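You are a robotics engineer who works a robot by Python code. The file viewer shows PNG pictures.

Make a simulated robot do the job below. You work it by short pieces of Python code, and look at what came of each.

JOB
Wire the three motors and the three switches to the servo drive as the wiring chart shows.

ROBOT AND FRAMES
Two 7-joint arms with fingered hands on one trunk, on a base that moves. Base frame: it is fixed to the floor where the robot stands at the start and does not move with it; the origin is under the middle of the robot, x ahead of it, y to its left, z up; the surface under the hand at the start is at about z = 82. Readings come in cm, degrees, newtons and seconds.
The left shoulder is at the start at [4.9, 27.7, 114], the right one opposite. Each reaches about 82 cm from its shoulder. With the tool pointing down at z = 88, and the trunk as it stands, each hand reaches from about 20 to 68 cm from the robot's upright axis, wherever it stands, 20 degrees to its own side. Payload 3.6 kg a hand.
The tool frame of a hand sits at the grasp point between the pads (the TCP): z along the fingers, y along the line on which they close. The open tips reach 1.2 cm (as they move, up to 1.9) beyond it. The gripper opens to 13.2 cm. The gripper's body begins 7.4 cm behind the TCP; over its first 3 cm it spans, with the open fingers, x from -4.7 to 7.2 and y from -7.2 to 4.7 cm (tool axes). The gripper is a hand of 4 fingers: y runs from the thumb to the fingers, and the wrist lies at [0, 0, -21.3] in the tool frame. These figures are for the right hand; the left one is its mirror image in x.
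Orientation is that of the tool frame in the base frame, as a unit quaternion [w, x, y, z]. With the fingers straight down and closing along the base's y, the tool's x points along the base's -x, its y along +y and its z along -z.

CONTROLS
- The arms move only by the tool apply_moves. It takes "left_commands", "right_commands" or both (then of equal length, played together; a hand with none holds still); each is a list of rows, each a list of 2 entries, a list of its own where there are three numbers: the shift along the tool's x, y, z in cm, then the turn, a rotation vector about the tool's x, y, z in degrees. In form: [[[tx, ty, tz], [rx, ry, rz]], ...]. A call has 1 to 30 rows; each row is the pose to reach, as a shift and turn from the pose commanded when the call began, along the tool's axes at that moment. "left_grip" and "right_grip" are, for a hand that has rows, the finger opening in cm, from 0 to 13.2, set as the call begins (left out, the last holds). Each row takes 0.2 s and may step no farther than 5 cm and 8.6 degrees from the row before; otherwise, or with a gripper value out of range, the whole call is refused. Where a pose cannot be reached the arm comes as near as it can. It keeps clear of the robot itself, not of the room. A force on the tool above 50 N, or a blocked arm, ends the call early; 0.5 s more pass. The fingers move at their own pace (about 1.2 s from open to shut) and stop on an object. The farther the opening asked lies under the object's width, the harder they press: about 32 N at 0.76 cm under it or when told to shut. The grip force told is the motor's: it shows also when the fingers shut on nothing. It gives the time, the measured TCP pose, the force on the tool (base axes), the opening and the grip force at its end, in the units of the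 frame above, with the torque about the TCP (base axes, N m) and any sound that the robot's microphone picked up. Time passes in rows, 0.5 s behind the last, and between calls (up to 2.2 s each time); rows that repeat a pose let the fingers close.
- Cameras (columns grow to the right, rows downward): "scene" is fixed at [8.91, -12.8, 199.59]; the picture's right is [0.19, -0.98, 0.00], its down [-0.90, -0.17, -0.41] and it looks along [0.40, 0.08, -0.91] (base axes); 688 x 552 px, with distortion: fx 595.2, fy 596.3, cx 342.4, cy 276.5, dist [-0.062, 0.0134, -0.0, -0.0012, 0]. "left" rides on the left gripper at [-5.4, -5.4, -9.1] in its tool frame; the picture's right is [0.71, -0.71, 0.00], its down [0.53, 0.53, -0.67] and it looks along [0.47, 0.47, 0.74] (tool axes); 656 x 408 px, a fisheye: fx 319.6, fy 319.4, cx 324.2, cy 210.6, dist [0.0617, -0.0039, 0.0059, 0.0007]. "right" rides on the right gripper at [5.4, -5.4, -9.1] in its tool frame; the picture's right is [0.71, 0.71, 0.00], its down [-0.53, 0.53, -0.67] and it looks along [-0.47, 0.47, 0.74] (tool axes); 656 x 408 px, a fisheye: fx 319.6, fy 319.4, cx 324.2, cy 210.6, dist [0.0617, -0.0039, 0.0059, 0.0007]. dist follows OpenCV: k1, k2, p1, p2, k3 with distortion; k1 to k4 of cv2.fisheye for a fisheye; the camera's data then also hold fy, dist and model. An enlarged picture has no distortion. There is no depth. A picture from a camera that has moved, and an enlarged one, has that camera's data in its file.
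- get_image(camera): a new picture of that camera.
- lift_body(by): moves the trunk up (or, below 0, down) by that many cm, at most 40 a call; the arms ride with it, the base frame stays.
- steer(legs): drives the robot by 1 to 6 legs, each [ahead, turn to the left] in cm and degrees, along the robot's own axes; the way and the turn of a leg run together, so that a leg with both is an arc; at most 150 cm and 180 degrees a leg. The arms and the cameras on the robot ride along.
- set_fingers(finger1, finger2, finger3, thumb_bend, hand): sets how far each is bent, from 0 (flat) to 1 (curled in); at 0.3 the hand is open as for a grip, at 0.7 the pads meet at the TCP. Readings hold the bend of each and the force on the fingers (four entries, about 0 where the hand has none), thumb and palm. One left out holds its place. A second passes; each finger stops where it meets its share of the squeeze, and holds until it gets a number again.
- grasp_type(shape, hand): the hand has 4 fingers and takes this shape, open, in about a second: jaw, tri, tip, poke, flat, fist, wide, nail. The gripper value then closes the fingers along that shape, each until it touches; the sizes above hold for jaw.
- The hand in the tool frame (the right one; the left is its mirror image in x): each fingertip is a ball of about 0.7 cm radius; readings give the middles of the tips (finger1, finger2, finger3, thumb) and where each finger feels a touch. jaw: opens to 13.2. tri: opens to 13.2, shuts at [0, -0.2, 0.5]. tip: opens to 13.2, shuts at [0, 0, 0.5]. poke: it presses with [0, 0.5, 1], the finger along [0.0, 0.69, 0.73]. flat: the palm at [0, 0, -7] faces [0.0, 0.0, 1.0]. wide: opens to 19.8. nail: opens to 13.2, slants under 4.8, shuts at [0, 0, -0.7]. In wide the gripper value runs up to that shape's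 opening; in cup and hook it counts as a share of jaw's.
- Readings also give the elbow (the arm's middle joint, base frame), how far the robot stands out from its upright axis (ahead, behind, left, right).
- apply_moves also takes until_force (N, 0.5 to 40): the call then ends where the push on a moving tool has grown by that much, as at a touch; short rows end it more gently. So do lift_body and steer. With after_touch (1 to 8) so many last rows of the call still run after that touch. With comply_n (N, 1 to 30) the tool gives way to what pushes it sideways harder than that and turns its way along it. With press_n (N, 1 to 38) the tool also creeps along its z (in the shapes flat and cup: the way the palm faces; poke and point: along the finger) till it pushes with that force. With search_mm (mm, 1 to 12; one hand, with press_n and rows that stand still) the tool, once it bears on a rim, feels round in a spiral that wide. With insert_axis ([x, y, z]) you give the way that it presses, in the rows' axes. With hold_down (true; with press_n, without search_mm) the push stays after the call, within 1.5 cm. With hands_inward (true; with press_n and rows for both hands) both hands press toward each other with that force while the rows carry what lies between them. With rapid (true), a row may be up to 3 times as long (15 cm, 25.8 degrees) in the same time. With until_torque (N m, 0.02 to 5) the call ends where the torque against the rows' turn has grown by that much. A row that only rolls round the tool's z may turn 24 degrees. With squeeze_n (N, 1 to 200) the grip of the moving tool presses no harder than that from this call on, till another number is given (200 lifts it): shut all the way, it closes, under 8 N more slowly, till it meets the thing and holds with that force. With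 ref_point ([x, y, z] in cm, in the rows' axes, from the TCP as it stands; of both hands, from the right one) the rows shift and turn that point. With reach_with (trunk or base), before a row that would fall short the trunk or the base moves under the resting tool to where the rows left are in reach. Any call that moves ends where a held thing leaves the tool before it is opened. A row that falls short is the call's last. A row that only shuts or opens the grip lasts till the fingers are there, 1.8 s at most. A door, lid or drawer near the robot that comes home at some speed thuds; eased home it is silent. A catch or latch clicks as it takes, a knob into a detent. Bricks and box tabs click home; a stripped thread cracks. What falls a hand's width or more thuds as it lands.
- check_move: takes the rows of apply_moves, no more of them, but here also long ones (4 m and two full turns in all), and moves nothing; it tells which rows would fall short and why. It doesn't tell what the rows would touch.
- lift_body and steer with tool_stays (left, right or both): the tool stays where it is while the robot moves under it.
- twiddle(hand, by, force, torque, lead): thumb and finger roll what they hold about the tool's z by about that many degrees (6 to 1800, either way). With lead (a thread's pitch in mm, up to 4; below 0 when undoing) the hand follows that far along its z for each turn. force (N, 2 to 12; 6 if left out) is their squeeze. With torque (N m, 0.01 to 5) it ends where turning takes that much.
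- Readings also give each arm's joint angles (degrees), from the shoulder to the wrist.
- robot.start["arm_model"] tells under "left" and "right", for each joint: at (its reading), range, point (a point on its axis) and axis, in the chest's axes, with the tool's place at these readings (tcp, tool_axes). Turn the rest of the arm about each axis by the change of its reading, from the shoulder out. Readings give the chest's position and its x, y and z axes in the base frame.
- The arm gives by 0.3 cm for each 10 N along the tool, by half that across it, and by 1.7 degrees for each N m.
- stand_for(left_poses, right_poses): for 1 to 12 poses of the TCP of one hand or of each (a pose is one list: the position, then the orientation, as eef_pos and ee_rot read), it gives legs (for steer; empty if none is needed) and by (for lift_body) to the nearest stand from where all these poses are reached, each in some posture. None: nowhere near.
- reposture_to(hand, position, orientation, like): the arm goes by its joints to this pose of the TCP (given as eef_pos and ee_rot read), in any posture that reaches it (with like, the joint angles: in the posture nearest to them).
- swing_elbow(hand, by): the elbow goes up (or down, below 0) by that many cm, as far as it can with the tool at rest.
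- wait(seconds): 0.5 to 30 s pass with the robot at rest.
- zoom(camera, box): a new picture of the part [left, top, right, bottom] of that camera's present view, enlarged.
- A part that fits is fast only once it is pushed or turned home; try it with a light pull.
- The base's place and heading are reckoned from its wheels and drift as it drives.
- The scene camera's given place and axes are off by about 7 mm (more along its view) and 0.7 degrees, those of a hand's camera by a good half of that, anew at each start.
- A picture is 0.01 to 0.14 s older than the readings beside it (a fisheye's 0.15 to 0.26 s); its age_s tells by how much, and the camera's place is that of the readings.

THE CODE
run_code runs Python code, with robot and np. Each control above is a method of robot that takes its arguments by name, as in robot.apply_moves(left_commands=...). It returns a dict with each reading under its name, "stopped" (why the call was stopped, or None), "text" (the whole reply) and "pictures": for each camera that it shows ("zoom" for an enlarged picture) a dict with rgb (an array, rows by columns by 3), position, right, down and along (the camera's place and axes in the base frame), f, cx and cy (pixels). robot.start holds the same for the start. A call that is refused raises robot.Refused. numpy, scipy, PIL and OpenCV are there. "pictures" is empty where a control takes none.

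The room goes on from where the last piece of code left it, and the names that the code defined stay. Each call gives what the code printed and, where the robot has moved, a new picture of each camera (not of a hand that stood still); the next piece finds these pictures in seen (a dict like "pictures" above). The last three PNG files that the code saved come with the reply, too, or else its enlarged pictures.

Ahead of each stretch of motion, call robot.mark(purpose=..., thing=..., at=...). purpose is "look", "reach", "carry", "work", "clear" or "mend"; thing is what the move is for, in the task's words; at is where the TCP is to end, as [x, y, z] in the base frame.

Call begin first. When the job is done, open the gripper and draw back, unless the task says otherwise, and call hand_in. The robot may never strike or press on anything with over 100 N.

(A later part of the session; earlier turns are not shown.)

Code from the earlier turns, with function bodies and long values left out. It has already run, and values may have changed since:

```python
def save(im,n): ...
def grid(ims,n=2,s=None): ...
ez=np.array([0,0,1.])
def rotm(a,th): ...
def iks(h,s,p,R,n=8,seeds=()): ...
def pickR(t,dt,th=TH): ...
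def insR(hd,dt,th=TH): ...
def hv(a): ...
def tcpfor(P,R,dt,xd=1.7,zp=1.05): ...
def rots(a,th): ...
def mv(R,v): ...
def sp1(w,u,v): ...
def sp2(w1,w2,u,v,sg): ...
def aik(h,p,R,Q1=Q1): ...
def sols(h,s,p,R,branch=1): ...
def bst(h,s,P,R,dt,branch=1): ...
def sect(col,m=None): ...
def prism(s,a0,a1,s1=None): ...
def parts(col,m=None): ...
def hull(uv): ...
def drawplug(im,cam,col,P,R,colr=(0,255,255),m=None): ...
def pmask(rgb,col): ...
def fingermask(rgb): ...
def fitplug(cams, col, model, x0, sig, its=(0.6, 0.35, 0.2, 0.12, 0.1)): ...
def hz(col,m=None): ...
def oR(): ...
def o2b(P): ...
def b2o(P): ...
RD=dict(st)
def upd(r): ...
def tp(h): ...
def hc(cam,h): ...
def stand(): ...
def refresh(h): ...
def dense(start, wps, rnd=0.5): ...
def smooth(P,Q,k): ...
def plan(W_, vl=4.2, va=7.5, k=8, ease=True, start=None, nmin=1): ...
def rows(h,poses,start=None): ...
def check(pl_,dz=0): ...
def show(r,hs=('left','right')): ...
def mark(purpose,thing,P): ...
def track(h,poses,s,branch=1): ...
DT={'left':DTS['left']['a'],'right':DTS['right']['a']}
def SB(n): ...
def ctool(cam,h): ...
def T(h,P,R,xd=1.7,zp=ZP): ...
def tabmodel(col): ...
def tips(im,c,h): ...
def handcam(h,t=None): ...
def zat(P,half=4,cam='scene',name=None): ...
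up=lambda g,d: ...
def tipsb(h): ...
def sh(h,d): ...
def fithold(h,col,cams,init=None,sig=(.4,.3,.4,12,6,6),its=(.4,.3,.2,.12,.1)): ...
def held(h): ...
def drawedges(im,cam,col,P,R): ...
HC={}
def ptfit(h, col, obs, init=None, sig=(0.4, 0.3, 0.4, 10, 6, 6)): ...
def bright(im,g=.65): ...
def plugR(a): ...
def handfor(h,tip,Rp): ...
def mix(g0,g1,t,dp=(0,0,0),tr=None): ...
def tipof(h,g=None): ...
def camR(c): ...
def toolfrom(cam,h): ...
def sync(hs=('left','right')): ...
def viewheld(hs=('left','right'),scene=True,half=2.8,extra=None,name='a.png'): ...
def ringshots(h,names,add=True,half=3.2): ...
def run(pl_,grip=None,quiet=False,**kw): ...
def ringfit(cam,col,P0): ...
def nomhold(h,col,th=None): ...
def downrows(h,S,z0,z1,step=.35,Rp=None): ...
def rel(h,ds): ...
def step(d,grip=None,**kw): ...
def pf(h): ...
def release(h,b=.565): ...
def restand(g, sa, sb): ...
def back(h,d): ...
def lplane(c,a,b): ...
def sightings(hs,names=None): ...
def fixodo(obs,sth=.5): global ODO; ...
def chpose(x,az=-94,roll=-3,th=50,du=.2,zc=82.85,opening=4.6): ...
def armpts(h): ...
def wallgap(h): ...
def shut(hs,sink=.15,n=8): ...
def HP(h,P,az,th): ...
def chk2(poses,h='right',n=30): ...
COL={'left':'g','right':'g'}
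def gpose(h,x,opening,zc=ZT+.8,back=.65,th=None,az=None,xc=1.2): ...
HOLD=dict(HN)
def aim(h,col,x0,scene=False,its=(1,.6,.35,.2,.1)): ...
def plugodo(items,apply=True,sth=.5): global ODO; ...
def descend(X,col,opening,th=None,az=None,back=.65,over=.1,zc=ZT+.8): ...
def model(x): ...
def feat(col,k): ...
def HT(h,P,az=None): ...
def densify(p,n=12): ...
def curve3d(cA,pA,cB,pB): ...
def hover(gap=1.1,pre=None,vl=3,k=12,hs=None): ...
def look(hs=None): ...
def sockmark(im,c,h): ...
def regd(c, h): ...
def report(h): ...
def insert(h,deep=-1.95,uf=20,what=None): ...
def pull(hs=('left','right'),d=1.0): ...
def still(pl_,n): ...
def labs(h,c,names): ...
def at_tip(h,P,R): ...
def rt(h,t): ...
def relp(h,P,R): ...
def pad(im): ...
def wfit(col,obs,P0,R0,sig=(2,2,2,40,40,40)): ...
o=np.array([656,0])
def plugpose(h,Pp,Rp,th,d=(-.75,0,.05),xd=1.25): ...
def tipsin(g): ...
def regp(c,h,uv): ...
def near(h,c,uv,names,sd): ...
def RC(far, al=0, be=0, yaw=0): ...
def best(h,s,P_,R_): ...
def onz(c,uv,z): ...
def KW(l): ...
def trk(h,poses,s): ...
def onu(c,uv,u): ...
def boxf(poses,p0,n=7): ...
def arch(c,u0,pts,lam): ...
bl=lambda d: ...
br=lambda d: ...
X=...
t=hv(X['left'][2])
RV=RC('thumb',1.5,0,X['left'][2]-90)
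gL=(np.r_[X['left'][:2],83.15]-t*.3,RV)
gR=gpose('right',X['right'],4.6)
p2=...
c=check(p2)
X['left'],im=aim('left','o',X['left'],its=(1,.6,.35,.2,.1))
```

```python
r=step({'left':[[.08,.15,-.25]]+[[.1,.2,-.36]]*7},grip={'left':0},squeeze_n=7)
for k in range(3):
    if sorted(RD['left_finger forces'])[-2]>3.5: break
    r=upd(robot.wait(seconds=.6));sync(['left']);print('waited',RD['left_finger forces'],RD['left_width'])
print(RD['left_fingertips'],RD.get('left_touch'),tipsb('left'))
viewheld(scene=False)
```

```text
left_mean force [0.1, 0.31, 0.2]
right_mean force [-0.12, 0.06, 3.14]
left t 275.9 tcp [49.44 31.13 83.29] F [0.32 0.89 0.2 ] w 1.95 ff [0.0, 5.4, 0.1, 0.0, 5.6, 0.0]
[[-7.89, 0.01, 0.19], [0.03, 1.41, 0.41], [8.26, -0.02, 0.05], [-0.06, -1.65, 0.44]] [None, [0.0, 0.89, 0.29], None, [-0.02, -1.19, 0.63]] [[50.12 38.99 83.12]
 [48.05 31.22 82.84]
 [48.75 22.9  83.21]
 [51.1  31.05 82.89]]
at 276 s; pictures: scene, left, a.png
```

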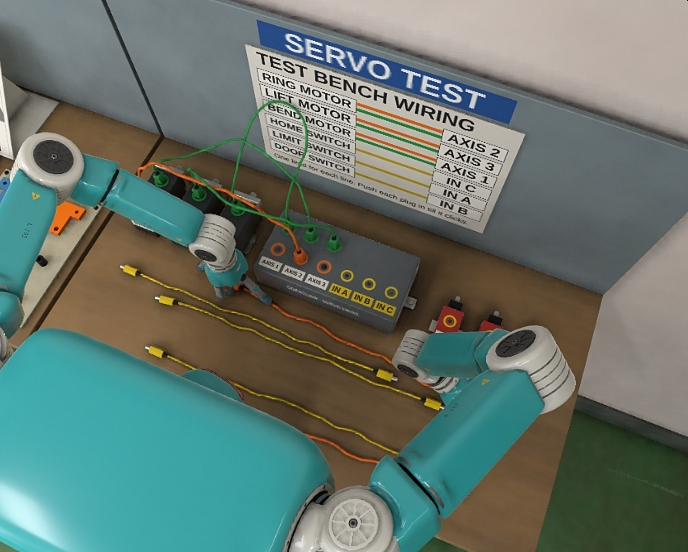

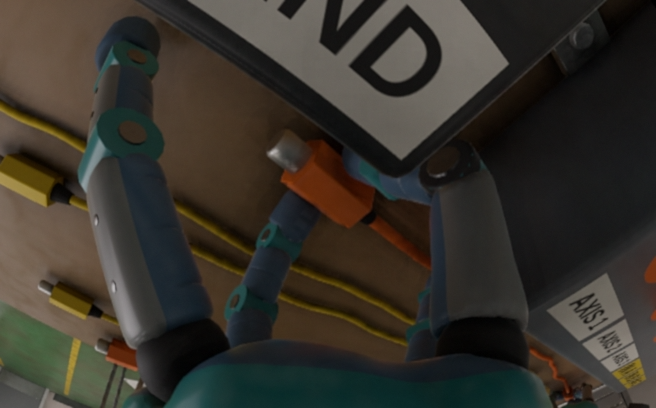

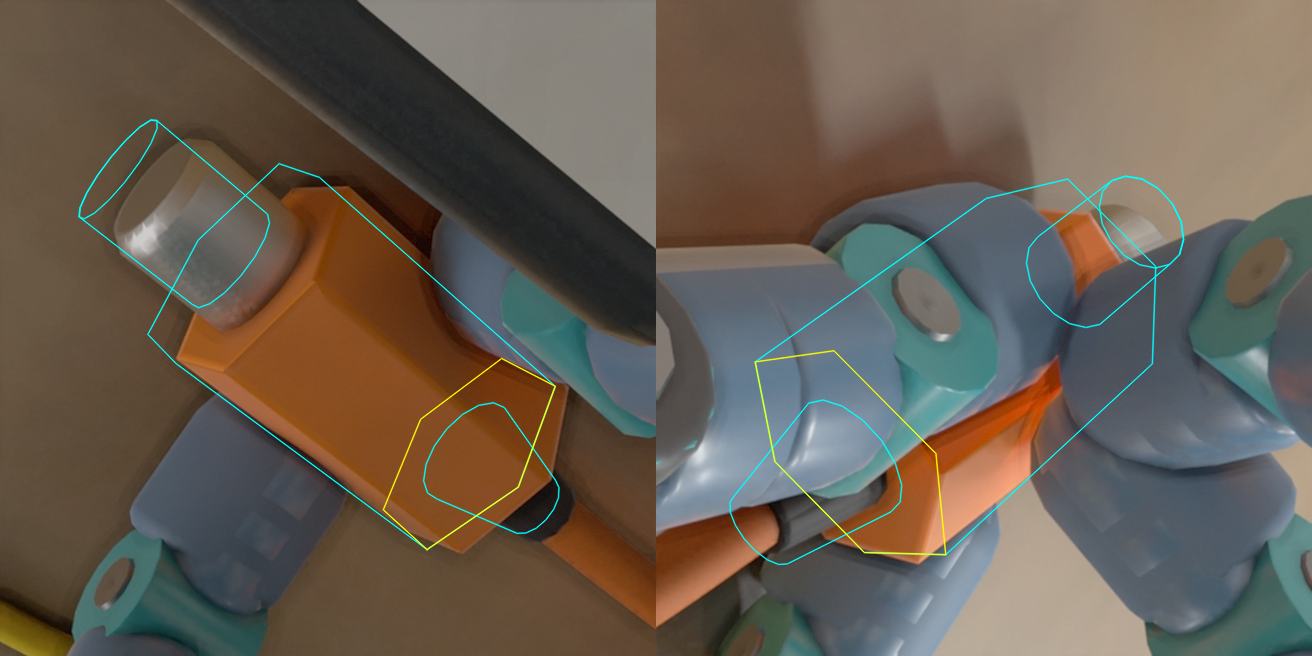

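```python
pl,Rl=tp('left');pr,Rr=tp('right')
Rl2=RC('thumb',0,0,0);Rr2=rotm(ez,np.radians(5))@Rr
Wl=[(pl+[-.3,-.2,3],Rl),(pl+[-3,-.4,7],Rl),(np.array([39,30.9,90.]),Rl2),(np.array([36.6,31,86.]),Rl2),(np.array([36.5,31,83.4]),Rl2)]
Wr=[(pr+[-.2,.15,3],Rr),(pr+[-1.5,.2,7],Rr),(np.array([38.5,-27.1,91.5]),Rr2),(np.array([37,-27.0,89.]),Rr2),(np.array([37,-26.9,88.]),Rr2)]
p2=plan({'left':Wl,'right':Wr},vl=2.2,k=8);c=check(p2);print(c,len(p2['left']))
print([round(float(np.linalg.norm(a[0]-b[0])),1) for a,b in zip(p2['left'],p2['right'])],np.linalg.norm(pl-pr))
if c.startswith('every'):
    mark('carry','rear orange lead',Wl[-1][0]);r=run(p2)
    print(RD['left_fingertips'],RD['right_fingertips'])
    viewheld(scene=False)
```

```text
every row is in reach 13
[58.6, 58.4, 58.2, 58.1, 58.0, 58.0, 58.0, 58.0, 58.0, 58.1, 58.1, 58.1, 58.1] 58.71539161187842
left_touch [None, [0.05, 0.85, 0.31], None, [-0.04, -1.14, 0.56]]
right_touch [None, None, [-2.0, -0.23, 0.74], [-0.4, -1.23, 0.95]]
left t 279.0 tcp [36.54 30.86 83.4 ] F [-0.08 -0.12 -0.1 ] w 1.97 ff [0.0, 5.3, 0.1, 0.1, 5.3, 0.0] q [80, 39, -111, 124, -119, 59, 109] err [ 0.04 -0.14 -0.  ] [-0.01  0.26 -0.2 ]
right t 279.0 tcp [ 37.   -27.    87.96] F [ 0.15  0.24 -0.9 ] w 1.77 ff [0.1, 0.0, 39.4, 0.1, 42.0, 0.0] q [82, 48, -130, 122, -115, 95, 57] err [ 0.   -0.1  -0.04] [ 0.33  0.02 -0.02]
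[[-7.59, -0.01, 0.32], [0.01, 1.39, 0.41], [8.26, -0.02, 0.05], [-0.06, -1.65, 0.44]] [[0.59, 0.01, -0.04], [0.01, 0.2, -0.12], [-2.18, 0.05, 0.56], [0.05, -1.1, 0.4]]
at 279 s; pictures: scene, right, left, a.png
```

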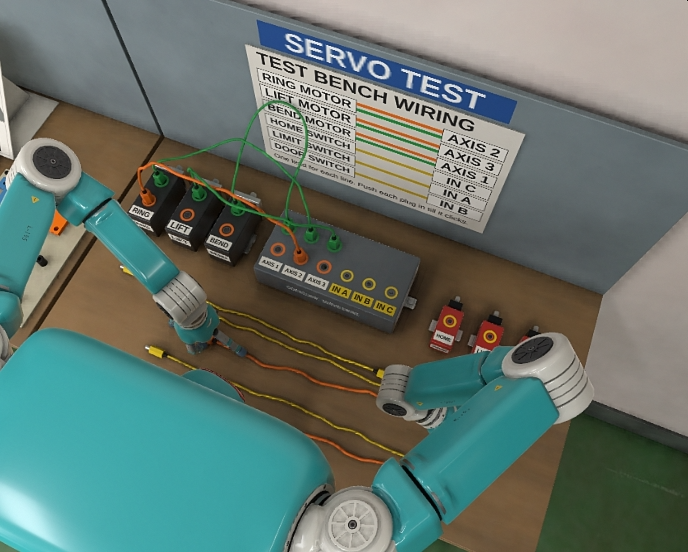

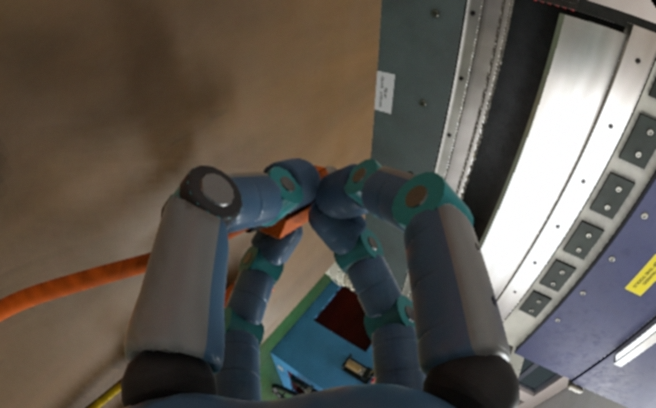

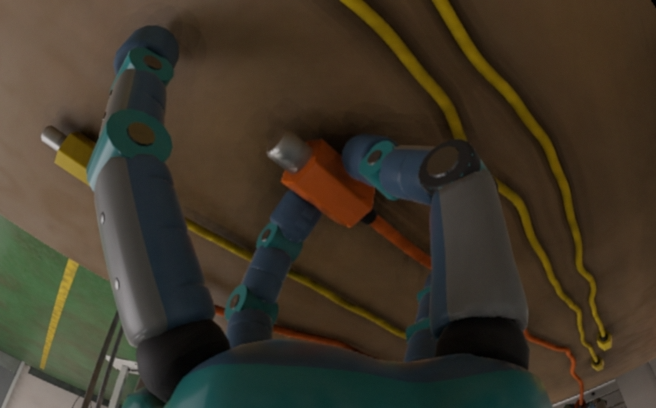

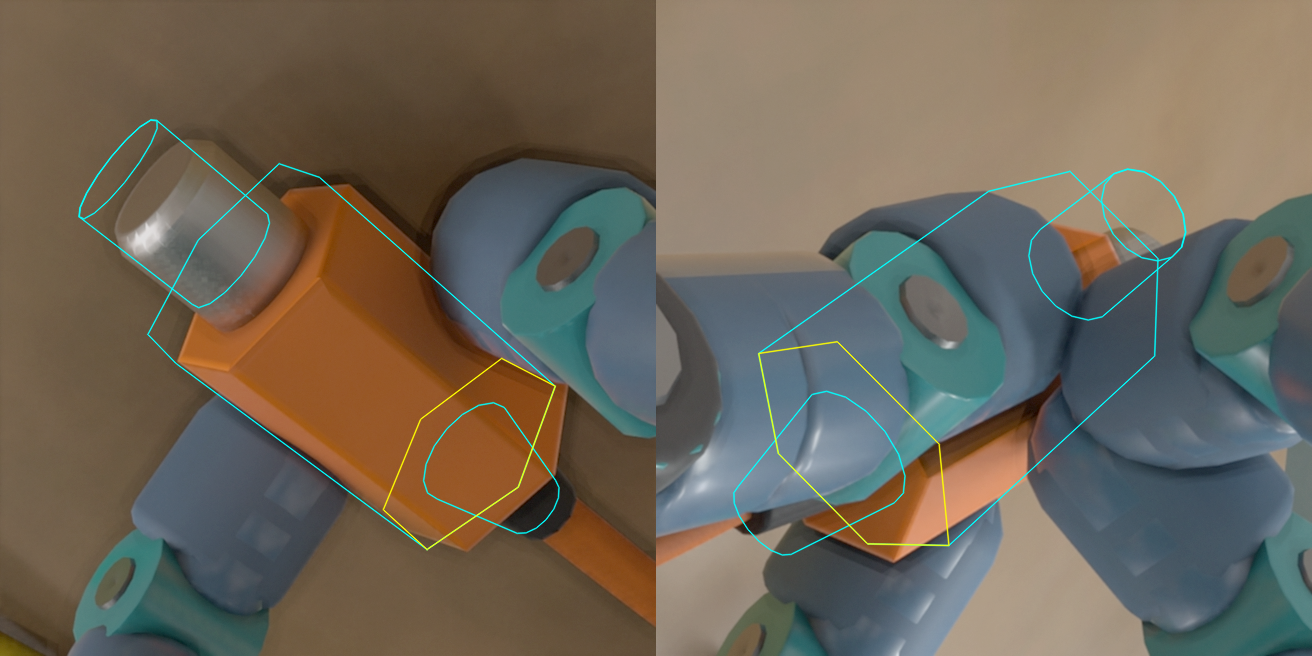

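```python
mark('mend','rear orange lead',tp('right')[0]-[0,0,3.1])
r=step({'left':[[0,0,0],[0,0,.1],[0,0,.9],[0,0,2.4],[0,0,3.8]],'right':[[0,0,-.8],[0,0,-1.9],[0,0,-2.7],[0,0,-3.0],[0,0,-3.05]]},grip={'left':3.6},squeeze_n=200)
r=upd(robot.grasp_type(shape='jaw',hand='left'));sync(['left'])
X={'left':np.array([36.5,30.7,90.]),'right':np.array([37,-27.2,-90.])}
X['left'],im=aim('left','o',X['left'],its=(1.3,1,.6,.35,.2,.1))
gL=up(gpose('left',X['left'],4.6),5);gR=up(tp('right'),.25)
p2=plan({'left':[mix(tp('left'),gL,.5,dp=(0,0,1),tr=.35),gL],'right':[gR,gR]},vl=3,va=7,k=10);c=check(p2);print(c,len(p2['left']))
if c.startswith('every'):
    mark('reach','rear orange lead',gL[0]-[0,0,5]);r=run(p2,grip={'left':4.6,'right':4.6})
    ims=[]
    for h in X:
        X[h],im=aim(h,'o',X[h]);ims+=im
    save(grid(ims),'a.png');print(tipsb('right'))
```

```text
left t 280.5 tcp [36.58 30.91 87.07] F [-0.4   0.43 -0.4 ] w 3.76 ff [0.0, 0.1, 0.0, 0.0, 0.1, 0.1]
right t 280.5 tcp [ 37.1  -27.22  84.81] F [-1.24 -0.88 -0.7 ] w 1.77 ff [0.0, 0.0, 39.7, 0.1, 42.0, 0.1]
left aim [36.55 31.42 89.29] d [ 0.05  0.72 -0.71] 38 0.019 [0.01 0.02 0.5 ]
every row is in reach 13
left t 284.3 tcp [36.51 31.   89.92] F [-0.73  0.05 -0.5 ] w 4.55 ff [0.0, 0.0, 0.0, 0.0, 0.1, 0.0] q [93, 3, -116, 97, -79, 100, 64] err [-0.03 -0.04  0.12] [-0.25 -0.5   0.09]
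right t 284.3 tcp [ 37.3 -27.   85.1] F [-0.22  0.57 -0.6 ] w 4.64 ff [0.0, 0.1, 0.0, 0.0, 0.0, 0.1] q [78, 45, -131, 116, -117, 92, 58] err [ 0.31  0.04 -0.11] [ 0.13 -0.15  0.08]
left aim [36.44 31.78 88.74] d [-0.11  0.37 -0.55] 14 0.004 [0.01 0.03 0.71]
right aim [ 37.03 -27.09 -93.36] d [ 0.03  0.11 -3.36] 22 0.01 [0.01 0.02 0.79]
[[ 39.25 -28.53  86.51]
 [ 35.12 -28.57  86.6 ]
 [ 35.19 -26.14  83.06]
 [ 39.49 -26.16  83.12]]
at 284 s; pictures: scene, right, left, a.png
```

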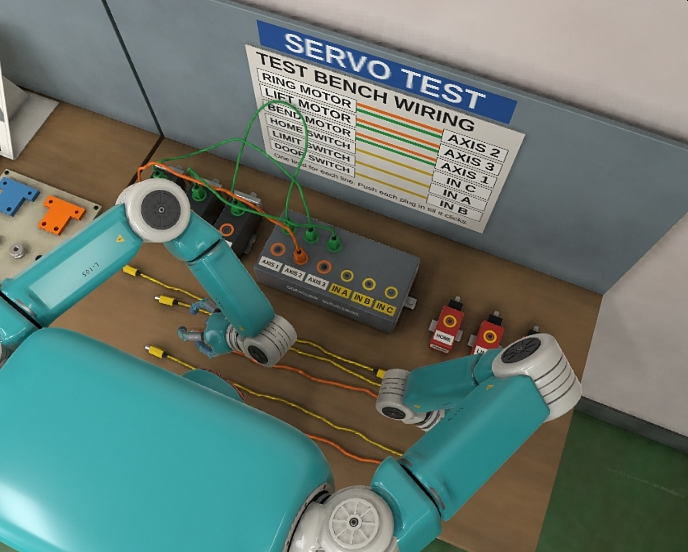

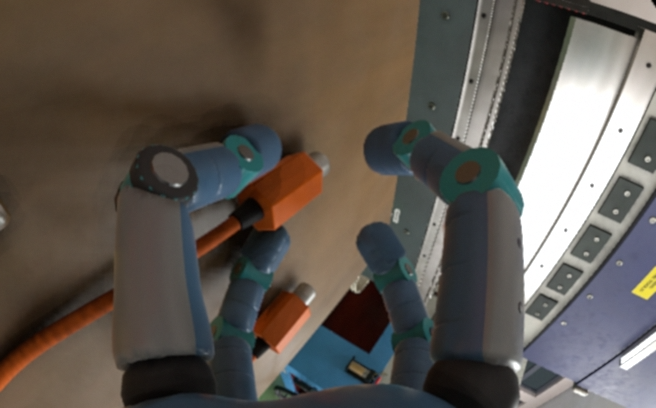

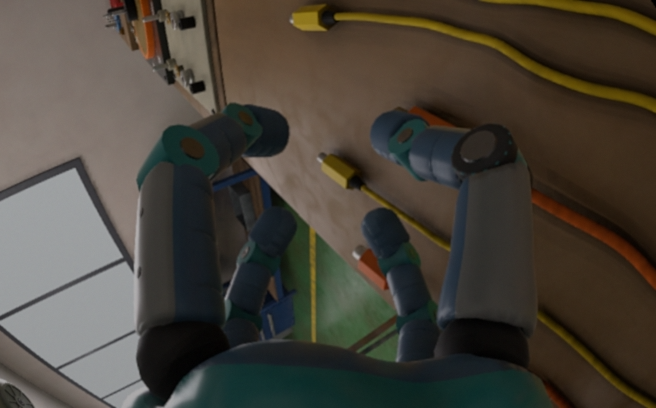

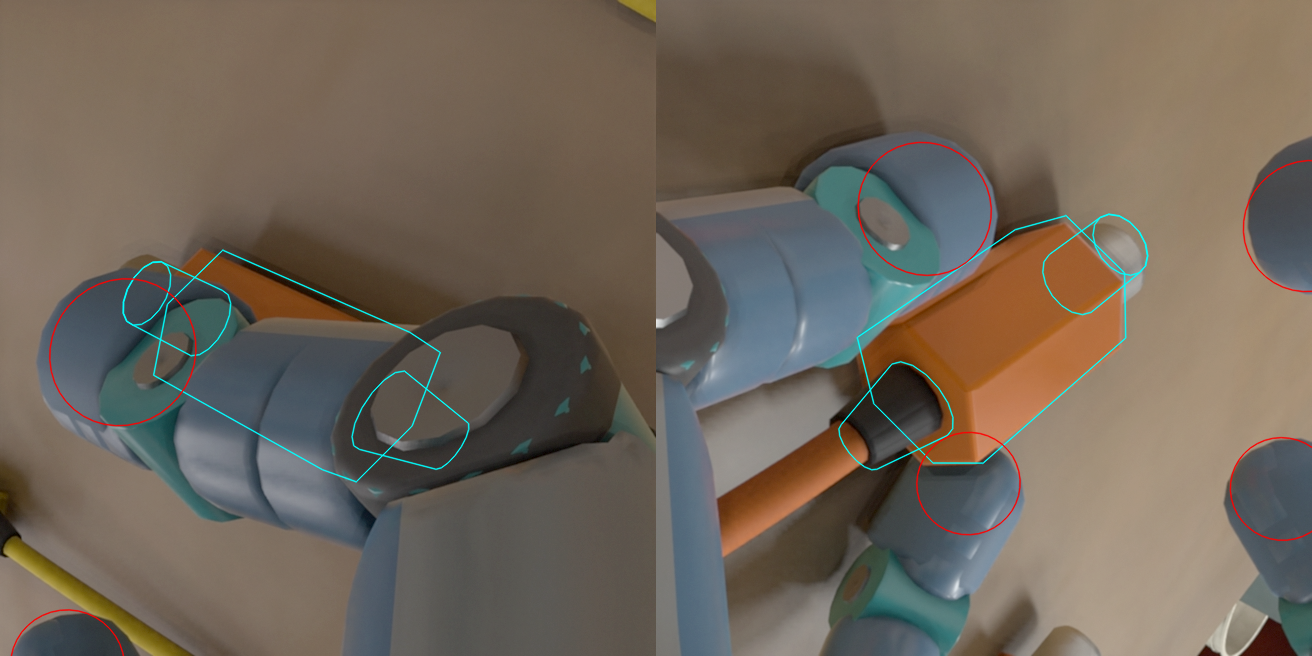

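```python
X['left'][1]=31.55
G={h:gpose(h,X[h],4.6,back=.7) for h in X}
G['left']=up(G['left'],-.42);G['right']=up(G['right'],-.12)
p2=plan({'left':[up(G['left'],3),G['left']],'right':[up(G['right'],.3),G['right']]},vl=.62,k=5)
r=run(p2,until_force=6);ims=[]
for h in X:
    tb=tipsb(h);lo=tb[np.argsort(tb[:,2])[:2]];x,im=aim(h,'o',X[h],its=(.5,.3,.15,.1));ims+=im;t=hv(x[2]);m=lo.mean(0)-np.r_[x[:2],0]
    print(h,'tips z',lo[:,2],'along',round(m@t,2),'lateral u',round(m[0],2));X[h]=x
save(grid(ims),'a.png')
```

```text
left_touch [None, None, [3.38, -0.4, 0.86], [0.41, -3.1, 1.19]]
right_touch [None, None, [-3.52, -0.44, 0.96], [-0.4, -3.11, 1.15]]
left t 287.1 tcp [36.45 31.33 84.54] F [0.15 0.75 4.1 ] w 4.52 ff [0.0, 0.1, 2.6, 0.0, 1.8, 0.0] q [86, -1, -121, 88, -83, 97, 61] err [0.02 0.2  0.16] [ 0.21 -0.07  0.27]
right t 287.1 tcp [ 36.89 -26.67  84.77] F [ 0.67 -0.27  1.  ] w 4.66 ff [0.0, 0.0, 0.8, 0.0, 0.7, 0.0] q [78, 44, -130, 115, -114, 93, 58] err [-0.16 -0.    0.08] [-0.31  0.07  0.25]
left aim [36.51 31.84 89.14] d [0.07 0.29 0.4 ] 18 0.02 [0.01 0.03 0.74]
left tips z [82.52 82.67] along -1.24 lateral u -0.07
right aim [ 36.96 -26.99 -95.42] d [-0.07  0.1  -2.05] 26 0.02 [0.01 0.03 0.69]
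right tips z [82.75 82.78] along -1.06 lateral u -0.05
at 287 s; pictures: scene, right, left, a.png
```

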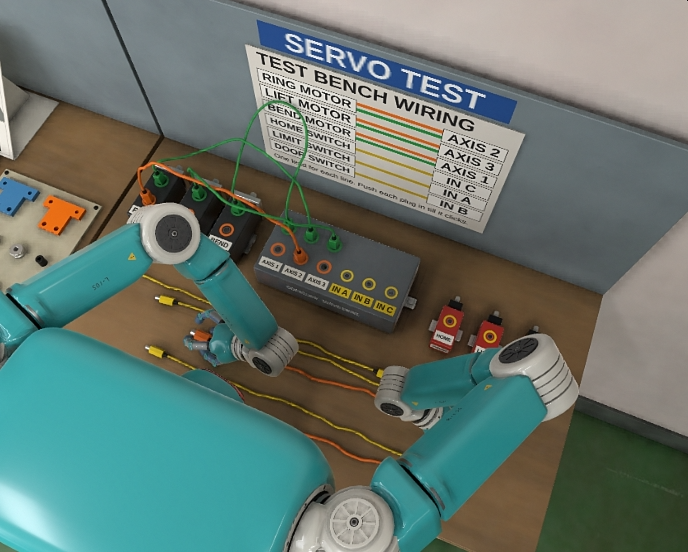

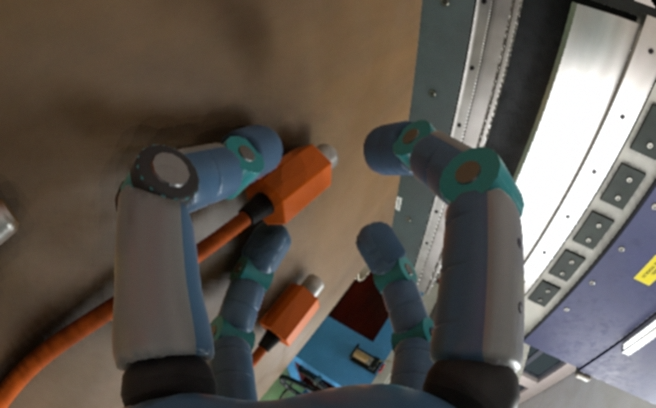

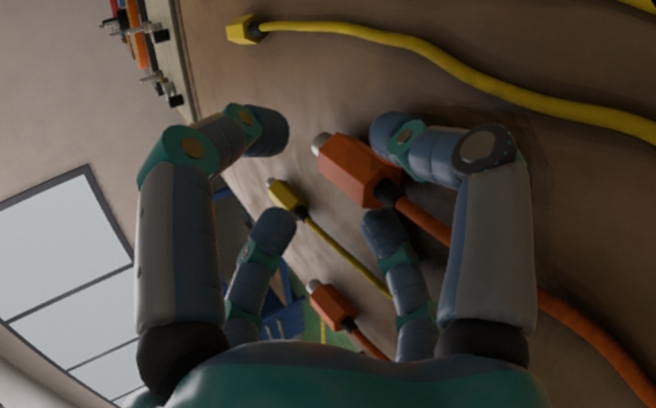

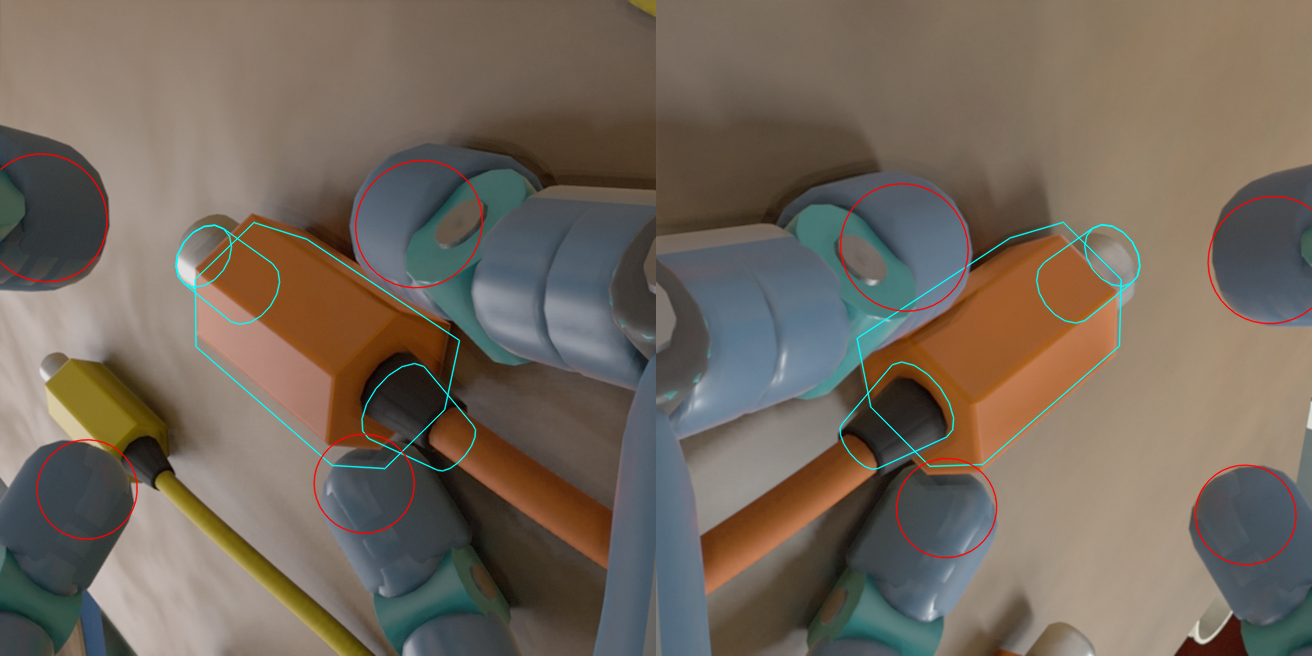

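```python
r=step({'left':[[.05,0,-.25]]*8,'right':[[.05,.05,-.25]]*8},grip={'left':1.0,'right':1.0},squeeze_n=22)
for k in range(2):
    if all(sorted(RD[h+'_finger forces'])[-2]>8 for h in X): break
    r=upd(robot.wait(seconds=.6));sync(list(X));print('waited',[RD[h+'_finger forces'] for h in X])
for h in X: print(h,RD[h+'_fingertips'],RD.get(h+'_touch'));COL[h]='o'
if all(sorted(RD[h+'_finger forces'])[-2]>8 for h in X):
    TG={'left':'BENDo','right':'A1o'}
    mark('carry','orange lead of the BEND motor',SB('BENDo')+[0,0,3])
    r=step({'left':[[0,-.1,.8],[0,-.3,2.2],[0,-.6,4]],'right':[[0,0.1,.8],[0,.3,2.2],[0,.6,4]]})
    for h in X: print(h,RD[h+'_fingertips'])
for h in X: HOLD[h]=nomhold(h,'o')
viewheld(scene=False)
```

```text
left_mean force [-0.08, -0.18, 0.39]
right_mean force [-0.13, 0.24, 0.26]
left t 288.8 tcp [36.53 31.28 84.13] F [-0.49 -0.1  -1.1 ] w 2.75 ff [7.3, 6.1, 12.9, 0.1, 12.0, 0.0]
right t 288.8 tcp [ 36.94 -26.66  84.47] F [ 0.31 -0.03  1.  ] w 2.76 ff [7.6, 6.0, 12.8, 0.1, 12.7, 0.1]
left [[-1.12, -0.04, 0.1], [0.1, 1.15, 0.03], [1.73, -0.03, 0.32], [0.03, -1.76, 0.46]] [[-0.82, -0.13, 0.53], [0.02, 0.7, 0.5], [1.29, -0.05, 0.32], [0.11, -1.45, 0.28]]
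right [[1.13, 0.01, 0.15], [0.01, 1.1, 0.04], [-1.67, 0.01, 0.41], [-0.01, -1.79, 0.41]] [[0.78, -0.15, 0.46], [0.05, 0.68, 0.42], [-1.33, -0.15, 0.36], [-0.17, -1.41, 0.3]]
left t 289.9 tcp [36.55 30.56 88.2 ] F [-0.78 -0.68 -0.5 ] w 2.68 ff [6.7, 5.8, 12.9, 0.0, 12.1, 0.0]
right t 289.9 tcp [ 36.97 -26.09  88.44] F [-0.09 -0.53 -0.5 ] w 2.75 ff [7.4, 6.2, 12.4, 0.0, 12.6, 0.0]
left [[-1.12, -0.04, 0.1], [0.1, 1.15, 0.03], [1.73, -0.03, 0.32], [0.03, -1.76, 0.46]]
right [[1.13, 0.01, 0.15], [0.01, 1.1, 0.04], [-1.67, 0.01, 0.41], [-0.01, -1.79, 0.41]]
at 290 s; pictures: scene, right, left, a.png
```

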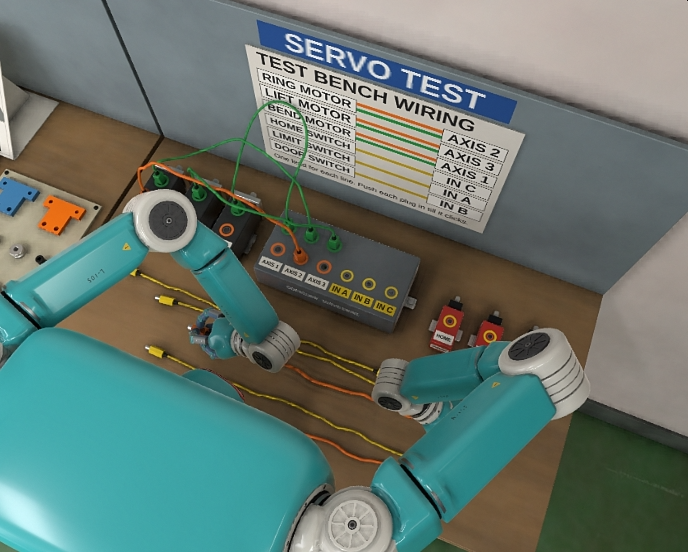

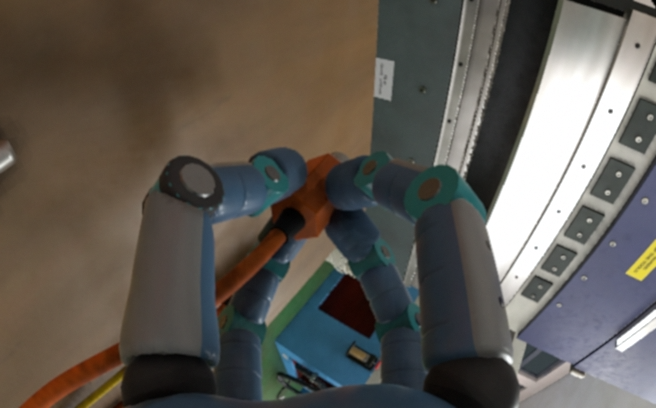

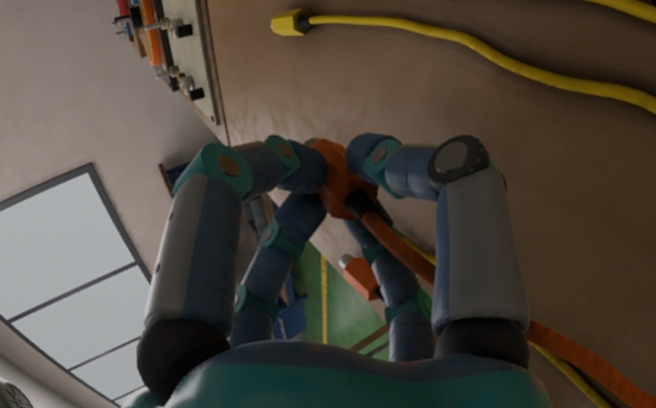

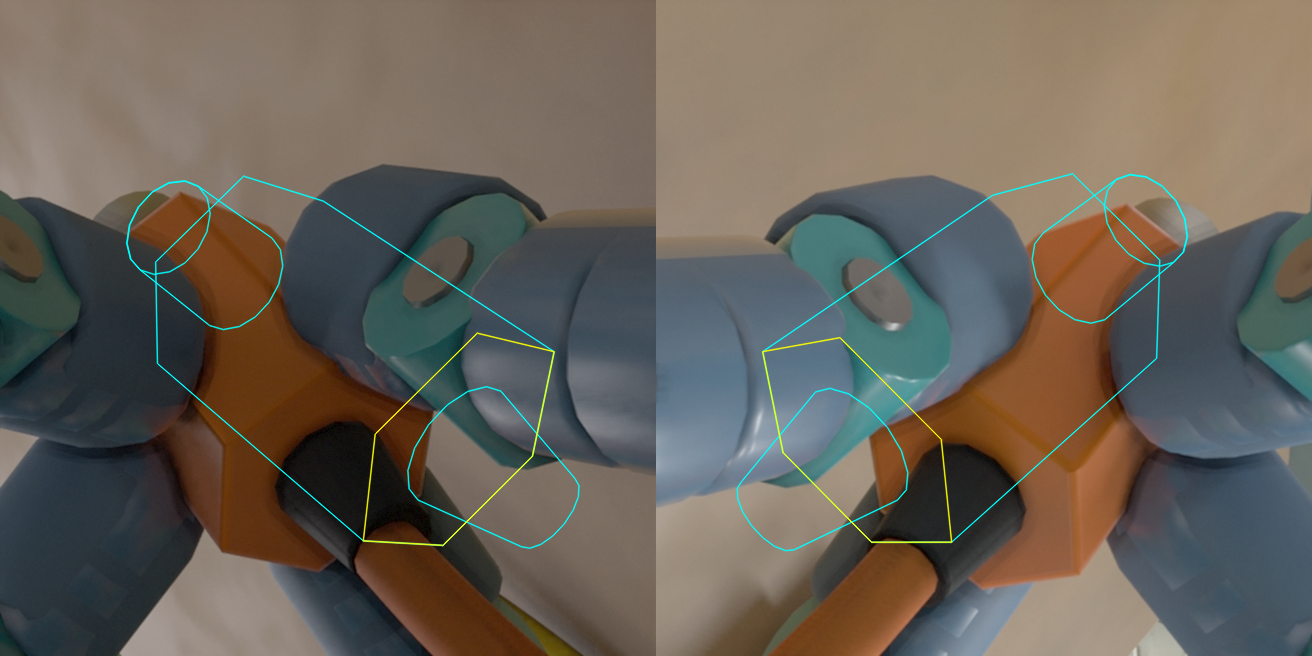

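```python
cl,cr=HC['left'][1],HC['right'][1];SIGH=(.6,.3,.6,12,12,5)
def hinit(h,th=58):
    a,b=nomhold(h,'o',np.radians(th));d_=np.array(DT[h],float)/2**.5;return (d_*.25+ez*.6,b)
HOLD['left']=ptfit('left','o',[(cl,k,u,.05) for k,u in (('f3',(182,192)),('b3',(332,370)),('b2',(223,442)),('b1',(222,550)),('b0',(322,568)),('b4',(432,412)),('f2',(135,230)))]+[(cl,'rel',(395,548),.08)],init=hinit('left'),sig=SIGH)
HOLD['right']=ptfit('right','o',[(cr,k,np.array(u)-o,.05) for k,u in (('f0',(1130,205)),('b0',(975,393)),('b1',(1075,468)),('b2',(1078,572)),('b3',(980,586)),('b5',(870,430)),('f1',(1177,240)))]+[(cr,'rel',(905-656,568),.08)],init=hinit('right'),sig=SIGH)
for h in X:
    print(HOLD[h],'angle',np.degrees(np.arccos(HOLD[h][1][2,0])));print('tips in plug',(np.array(RD[h+'_fingertips'])-HOLD[h][0])@HOLD[h][1])
viewheld(scene=False)
cA=zat((58,32,101),24);save(bright(cA['rgb']),'b.png')
```

```text
left fit [ 0.45  0.27 -0.55 -0.88 12.55 -2.23] sd [0.12 0.1  0.08 1.53 1.01 1.15] res [0.26, 0.05, 0.06, 0.03, 0.03, 0.12, 0.28, 0.14]
right fit [ 0.26 -0.27 -0.46  0.89 11.32  2.19] sd [0.11 0.1  0.07 1.56 1.01 1.19] res [0.27, 0.08, 0.07, 0.05, 0.04, 0.12, 0.3, 0.15]
(array([ 0.53, -0.15,  1.28]), array([[-0.26,  0.7 , -0.66],
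       [ 0.21,  0.71,  0.67],
       [ 0.94,  0.04, -0.33]])) angle 19.5891142078293
tips in plug [[-0.65 -1.14  1.55]
 [-0.79  0.56  1.57]
 [-1.19  0.89 -0.39]
 [-0.97 -1.53 -0.49]]
(array([-0.55, -0.17,  1.07]), array([[ 0.28,  0.7 ,  0.65],
       [ 0.22, -0.71,  0.67],
       [ 0.93, -0.04, -0.35]])) angle 20.8067792015728
tips in plug [[-0.35  1.09  1.54]
 [-0.52 -0.47  1.57]
 [-0.89 -0.89 -0.38]
 [-0.83  1.55 -0.51]]
at 290 s; pictures: a.png, b.png
```

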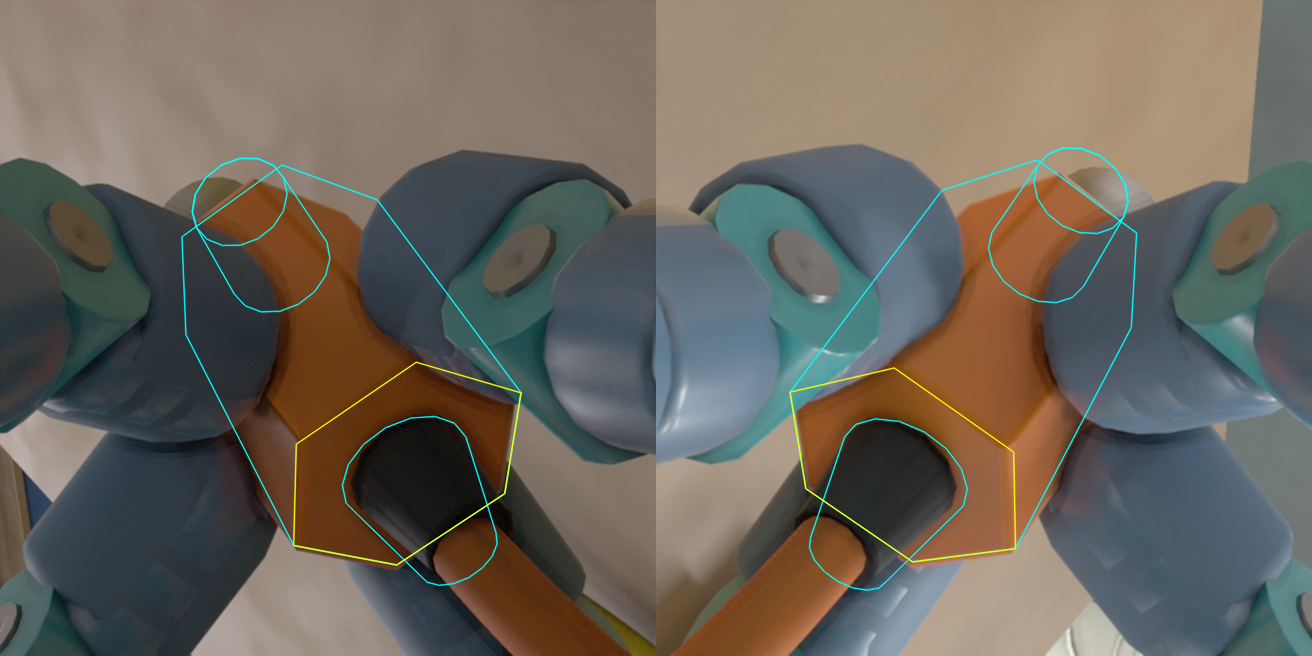

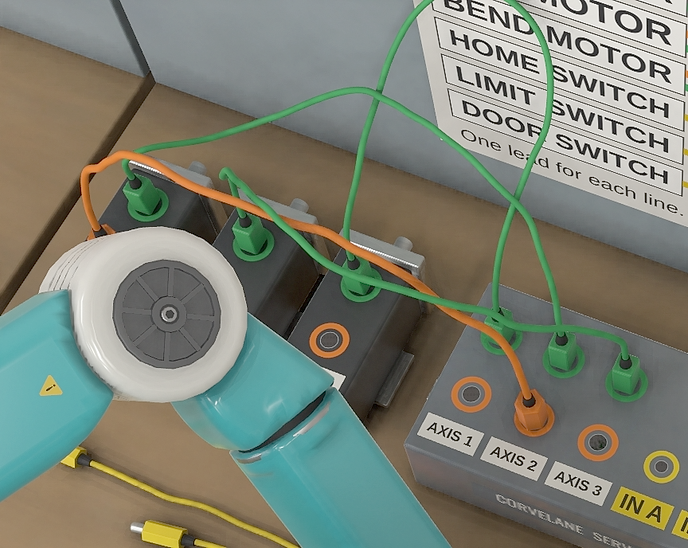

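```python
HOLD['left']=ptfit('left','o',[(cl,k,u,.05) for k,u in (('f3',(182,192)),('b3',(332,370)),('b2',(223,442)),('b1',(222,550)),('b0',(322,568)),('b4',(432,412)))]+[(cl,'rel',(395,548),.08)],init=hinit('left'),sig=SIGH)
HOLD['right']=ptfit('right','o',[(cr,k,np.array(u)-o,.05) for k,u in (('f0',(1130,205)),('b0',(975,393)),('b1',(1075,468)),('b2',(1078,572)),('b3',(980,586)),('b5',(870,430)))]+[(cr,'rel',(905-656,568),.08)],init=hinit('right'),sig=SIGH)
for h in X:
    print(HOLD[h],'angle',np.degrees(np.arccos(HOLD[h][1][2,0])));print('tips in plug',(np.array(RD[h+'_fingertips'])-HOLD[h][0])@HOLD[h][1])
viewheld(scene=False)
pts=[(244,215),(236,190),(222,172),(240,185),(265,208),(300,240),(335,268),(375,285),(420,297),(470,311),(520,327),(570,331),(615,335),(626,350)]
for lam in (0,-10,-20,-25,-30,-35,-40):
    A_=arch(cA,63.45,pts,lam);i=np.argmax(A_[:,2]);print(lam,round(np.linalg.norm(np.diff(A_,axis=0),axis=1).sum(),1),A_[i].round(1))
print(arch(cA,63.45,pts,-25).round(1))
```

```text
left fit [ 0.45  0.32 -0.41  1.13  8.25 -0.07] sd [0.12 0.11 0.09 1.59 1.2  1.27] res [0.03, 0.05, 0.07, 0.04, 0.06, 0.13, 0.08]
right fit [ 0.29 -0.35 -0.35 -1.05  7.   -0.2 ] sd [0.11 0.11 0.08 1.61 1.2  1.3 ] res [0.03, 0.08, 0.07, 0.05, 0.05, 0.14, 0.08]
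(array([ 0.48, -0.03,  1.2 ]), array([[-0.28,  0.69, -0.66],
       [ 0.28,  0.72,  0.63],
       [ 0.92, -0.01, -0.4 ]])) angle 23.747704891868764
tips in plug [[-0.55 -1.11  1.49]
 [-0.63  0.6   1.47]
 [-1.16  0.88 -0.47]
 [-1.04 -1.55 -0.5 ]]
(array([-0.52, -0.03,  1.03]), array([[ 0.3 ,  0.7 ,  0.65],
       [ 0.3 , -0.72,  0.63],
       [ 0.91,  0.01, -0.42]])) angle 25.003273350097725
tips in plug [[-0.3   1.12  1.47]
 [-0.4  -0.45  1.47]
 [-0.89 -0.83 -0.46]
 [-0.94  1.61 -0.51]]
0 43.9 [63.4 45.7 98.5]
-10 53.3 [ 62.   44.1 101.4]
-20 103.9 [ 56.6  38.3 111.9]
-25 781.2 [ 36.   16.  151.9]
-30 201.3 [ 54.7  27.1 108.1]
-35 90.8 [ 58.6  30.5 100. ]
-40 66.7 [59.8 31.6 97.3]
[[  62.3   44.1   95.5]
 [  41.5   21.7  140. ]
 [  36.    16.   151.9]
 [  38.4   18.   146.7]
 [  46.1   25.1  130.3]
 [  70.    47.1   79. ]
 [ 147.3  116.3  -86.7]
 [ 176.6  132.8 -149.6]
 [ 118.9   74.6  -25.9]
 [  92.1   46.7   31.5]
 [  82.1   33.9   52.9]
 [  54.5   13.2  112.3]
 [  43.9    5.2  134.9]
 [  52.5    8.6  116.6]]
at 290 s; pictures: a.png
```

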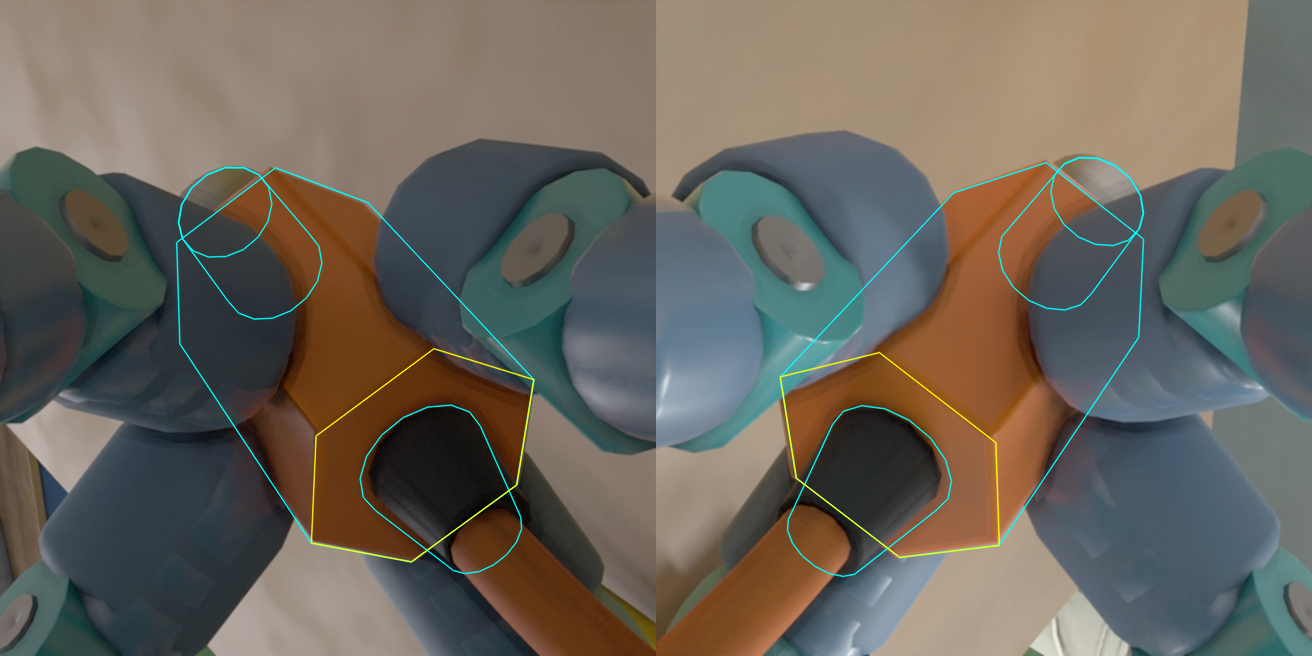

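```python
SIGH=(.6,.07,.6,12,12,5)
HOLD['left']=ptfit('left','o',[(cl,k,u,.06) for k,u in (('f3',(182,192)),('b3',(332,370)),('b2',(223,442)),('b1',(222,550)),('b0',(322,568)),('b4',(432,412)))],init=hinit('left'),sig=SIGH)
HOLD['right']=ptfit('right','o',[(cr,k,np.array(u)-o,.06) for k,u in (('f0',(1130,205)),('b0',(975,393)),('b1',(1075,468)),('b2',(1078,572)),('b3',(980,586)),('b5',(870,430)))],init=hinit('right'),sig=SIGH)
print(HOLD)
AZ={'left':-30,'right':18}
g0={h:tp(h) for h in TG};gi={h:HT(h,SB(TG[h])) for h in TG}
PRE={'left':[at_tip('left',(40,38,92),rt('left',.45)),at_tip('left',(47,38.5,93.5),rt('left',.97)),HT('left',(55,36.3,91.8))],
     'right':[at_tip('right',(41,-6,92),rt('right',.45)),at_tip('right',(47,18,93.5),rt('right',.97)),HT('right',(55,23.7,91.8))]}
g={h:HT(h,SB(TG[h])+[0,0,1.1]) for h in TG}
p2=plan({h:PRE[h]+[g[h]] for h in TG},vl=3.5,k=10);c=check(p2);print(c,len(p2['left']))
print([round(float(np.linalg.norm(relp('left',*a)-relp('right',*b))),1) for a,b in zip(p2['left'],p2['right'])], np.linalg.norm(relp('left',*g0['left'])-relp('right',*g0['right'])))
print('wrist gap',[round(float(np.linalg.norm((a[0]-21.3*a[1][:,2])-(b[0]-21.3*b[1][:,2]))),1) for a,b in zip(p2['left'],p2['right'])])
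print(trk('left',p2['left'],stand()),trk('right',p2['right'],stand()))
```

```text
left fit [ 0.2   0.07 -0.23  0.98  8.88  0.26] sd [0.08 0.06 0.07 1.9  1.46 1.51] res [0.06, 0.07, 0.07, 0.08, 0.09, 0.14]
right fit [ 0.03 -0.08 -0.16 -0.83  7.64 -0.47] sd [0.08 0.06 0.06 1.93 1.46 1.54] res [0.06, 0.09, 0.09, 0.09, 0.07, 0.15]
{'left': (array([ 0.29, -0.19,  0.89]), array([[-0.27,  0.7 , -0.66],
       [ 0.28,  0.72,  0.64],
       [ 0.92, -0.01, -0.39]])), 'right': (array([-0.32, -0.21,  0.71]), array([[ 0.29,  0.7 ,  0.65],
       [ 0.3 , -0.71,  0.63],
       [ 0.91,  0.01, -0.41]]))}
every row is in reach 20
[51.6, 49.6, 47.2, 44.9, 42.7, 40.5, 38.3, 36.0, 33.7, 31.3, 29.0, 26.7, 24.4, 22.1, 19.8, 17.3, 14.8, 12.9, 12.1, 11.9] 52.65754025677486
wrist gap [21.6, 21.4, 21.4, 21.6, 22.0, 22.5, 23.2, 23.8, 24.5, 25.1, 25.7, 26.1, 26.4, 26.5, 25.7, 23.9, 21.6, 19.9, 19.2, 19.0]
[23, 26, 29, 30, 28, 24, 20, 17, 15, 13, 11, 10, 9, 8, 9, 13, 19, 25, 30, 32] [19, 20, 20, 20, 20, 20, 21, 22, 23, 24, 25, 26, 27, 29, 32, 36, 39, 36, 34, 33]
at 290 s; pictures: scene
```

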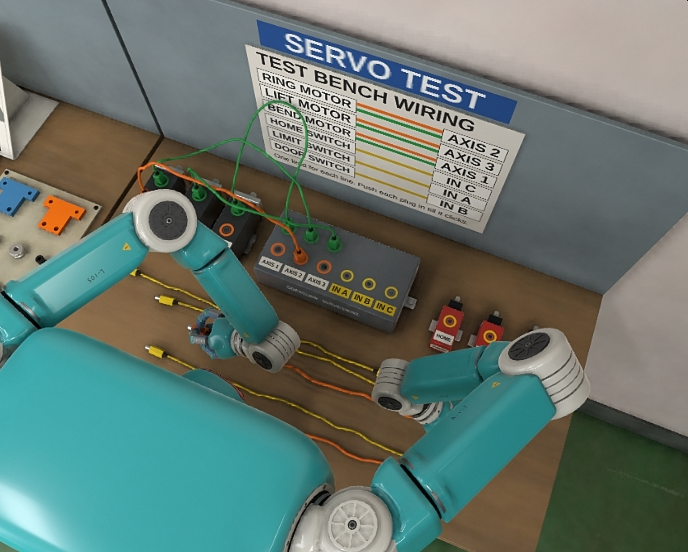

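```python
PRE={'left':[at_tip('left',(42,37,93),rt('left',.5)),at_tip('left',(50,38,93.5),rt('left',.97)),HT('left',(56,36.3,91.8))],
     'right':[at_tip('right',(42,-10,94),rt('right',.5)),at_tip('right',(48,18,93.5),rt('right',.97)),HT('right',(55.5,23.7,91.8))]}
mark('carry','orange lead of the BEND motor',g['left'][0])
hover(1.1,pre=PRE,vl=3.5,k=10)
```

```text
every row is in reach 21
left_touch [[-0.7, -0.04, 0.3], [-0.01, 0.68, 0.35], [1.34, -0.17, 0.37], [0.13, -1.39, 0.16]]
right_touch [[0.71, -0.08, 0.55], [-0.09, 0.67, 0.36], [-1.3, -0.15, 0.29], [-0.08, -1.39, 0.28]]
left t 294.7 tcp [57.53 36.31 93.34] F [ 0.47 -0.31 -0.8 ] w 2.78 ff [6.3, 5.0, 14.1, 0.0, 14.1, 0.1] q [86, 59, -104, 110, -113, 44, 97] err [ 0.02 -0.07 -0.18] [ 0.14  0.32 -0.04]
right t 294.7 tcp [57.54 23.71 93.15] F [-0.73  0.56 -1.2 ] w 2.71 ff [7.8, 7.5, 13.0, 0.0, 13.0, 0.0] q [88, 10, -90, 78, -116, 65, 122] err [ 0.02 -0.09 -0.11] [-0.04  0.02 -0.19]
left BENDo ring (array([58.08, 36.12, 89.04]), np.float64(1.4813823668608364), 50) model [58.05 36.   89.04] tip-ring [-0.03 -0.19  0.92] axis [-0.01  0.   -1.  ] [-0.5  -0.87  0.  ]
right A1o ring (array([58.15, 24.19, 88.96]), np.float64(1.4794548270865473), 45) model [58.11 24.06 88.96] tip-ring [-0.03 -0.22  0.99] axis [-0. -0. -1.] [ 0.31 -0.95  0.  ]
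at 295 s; pictures: scene, right, left, a.png
```

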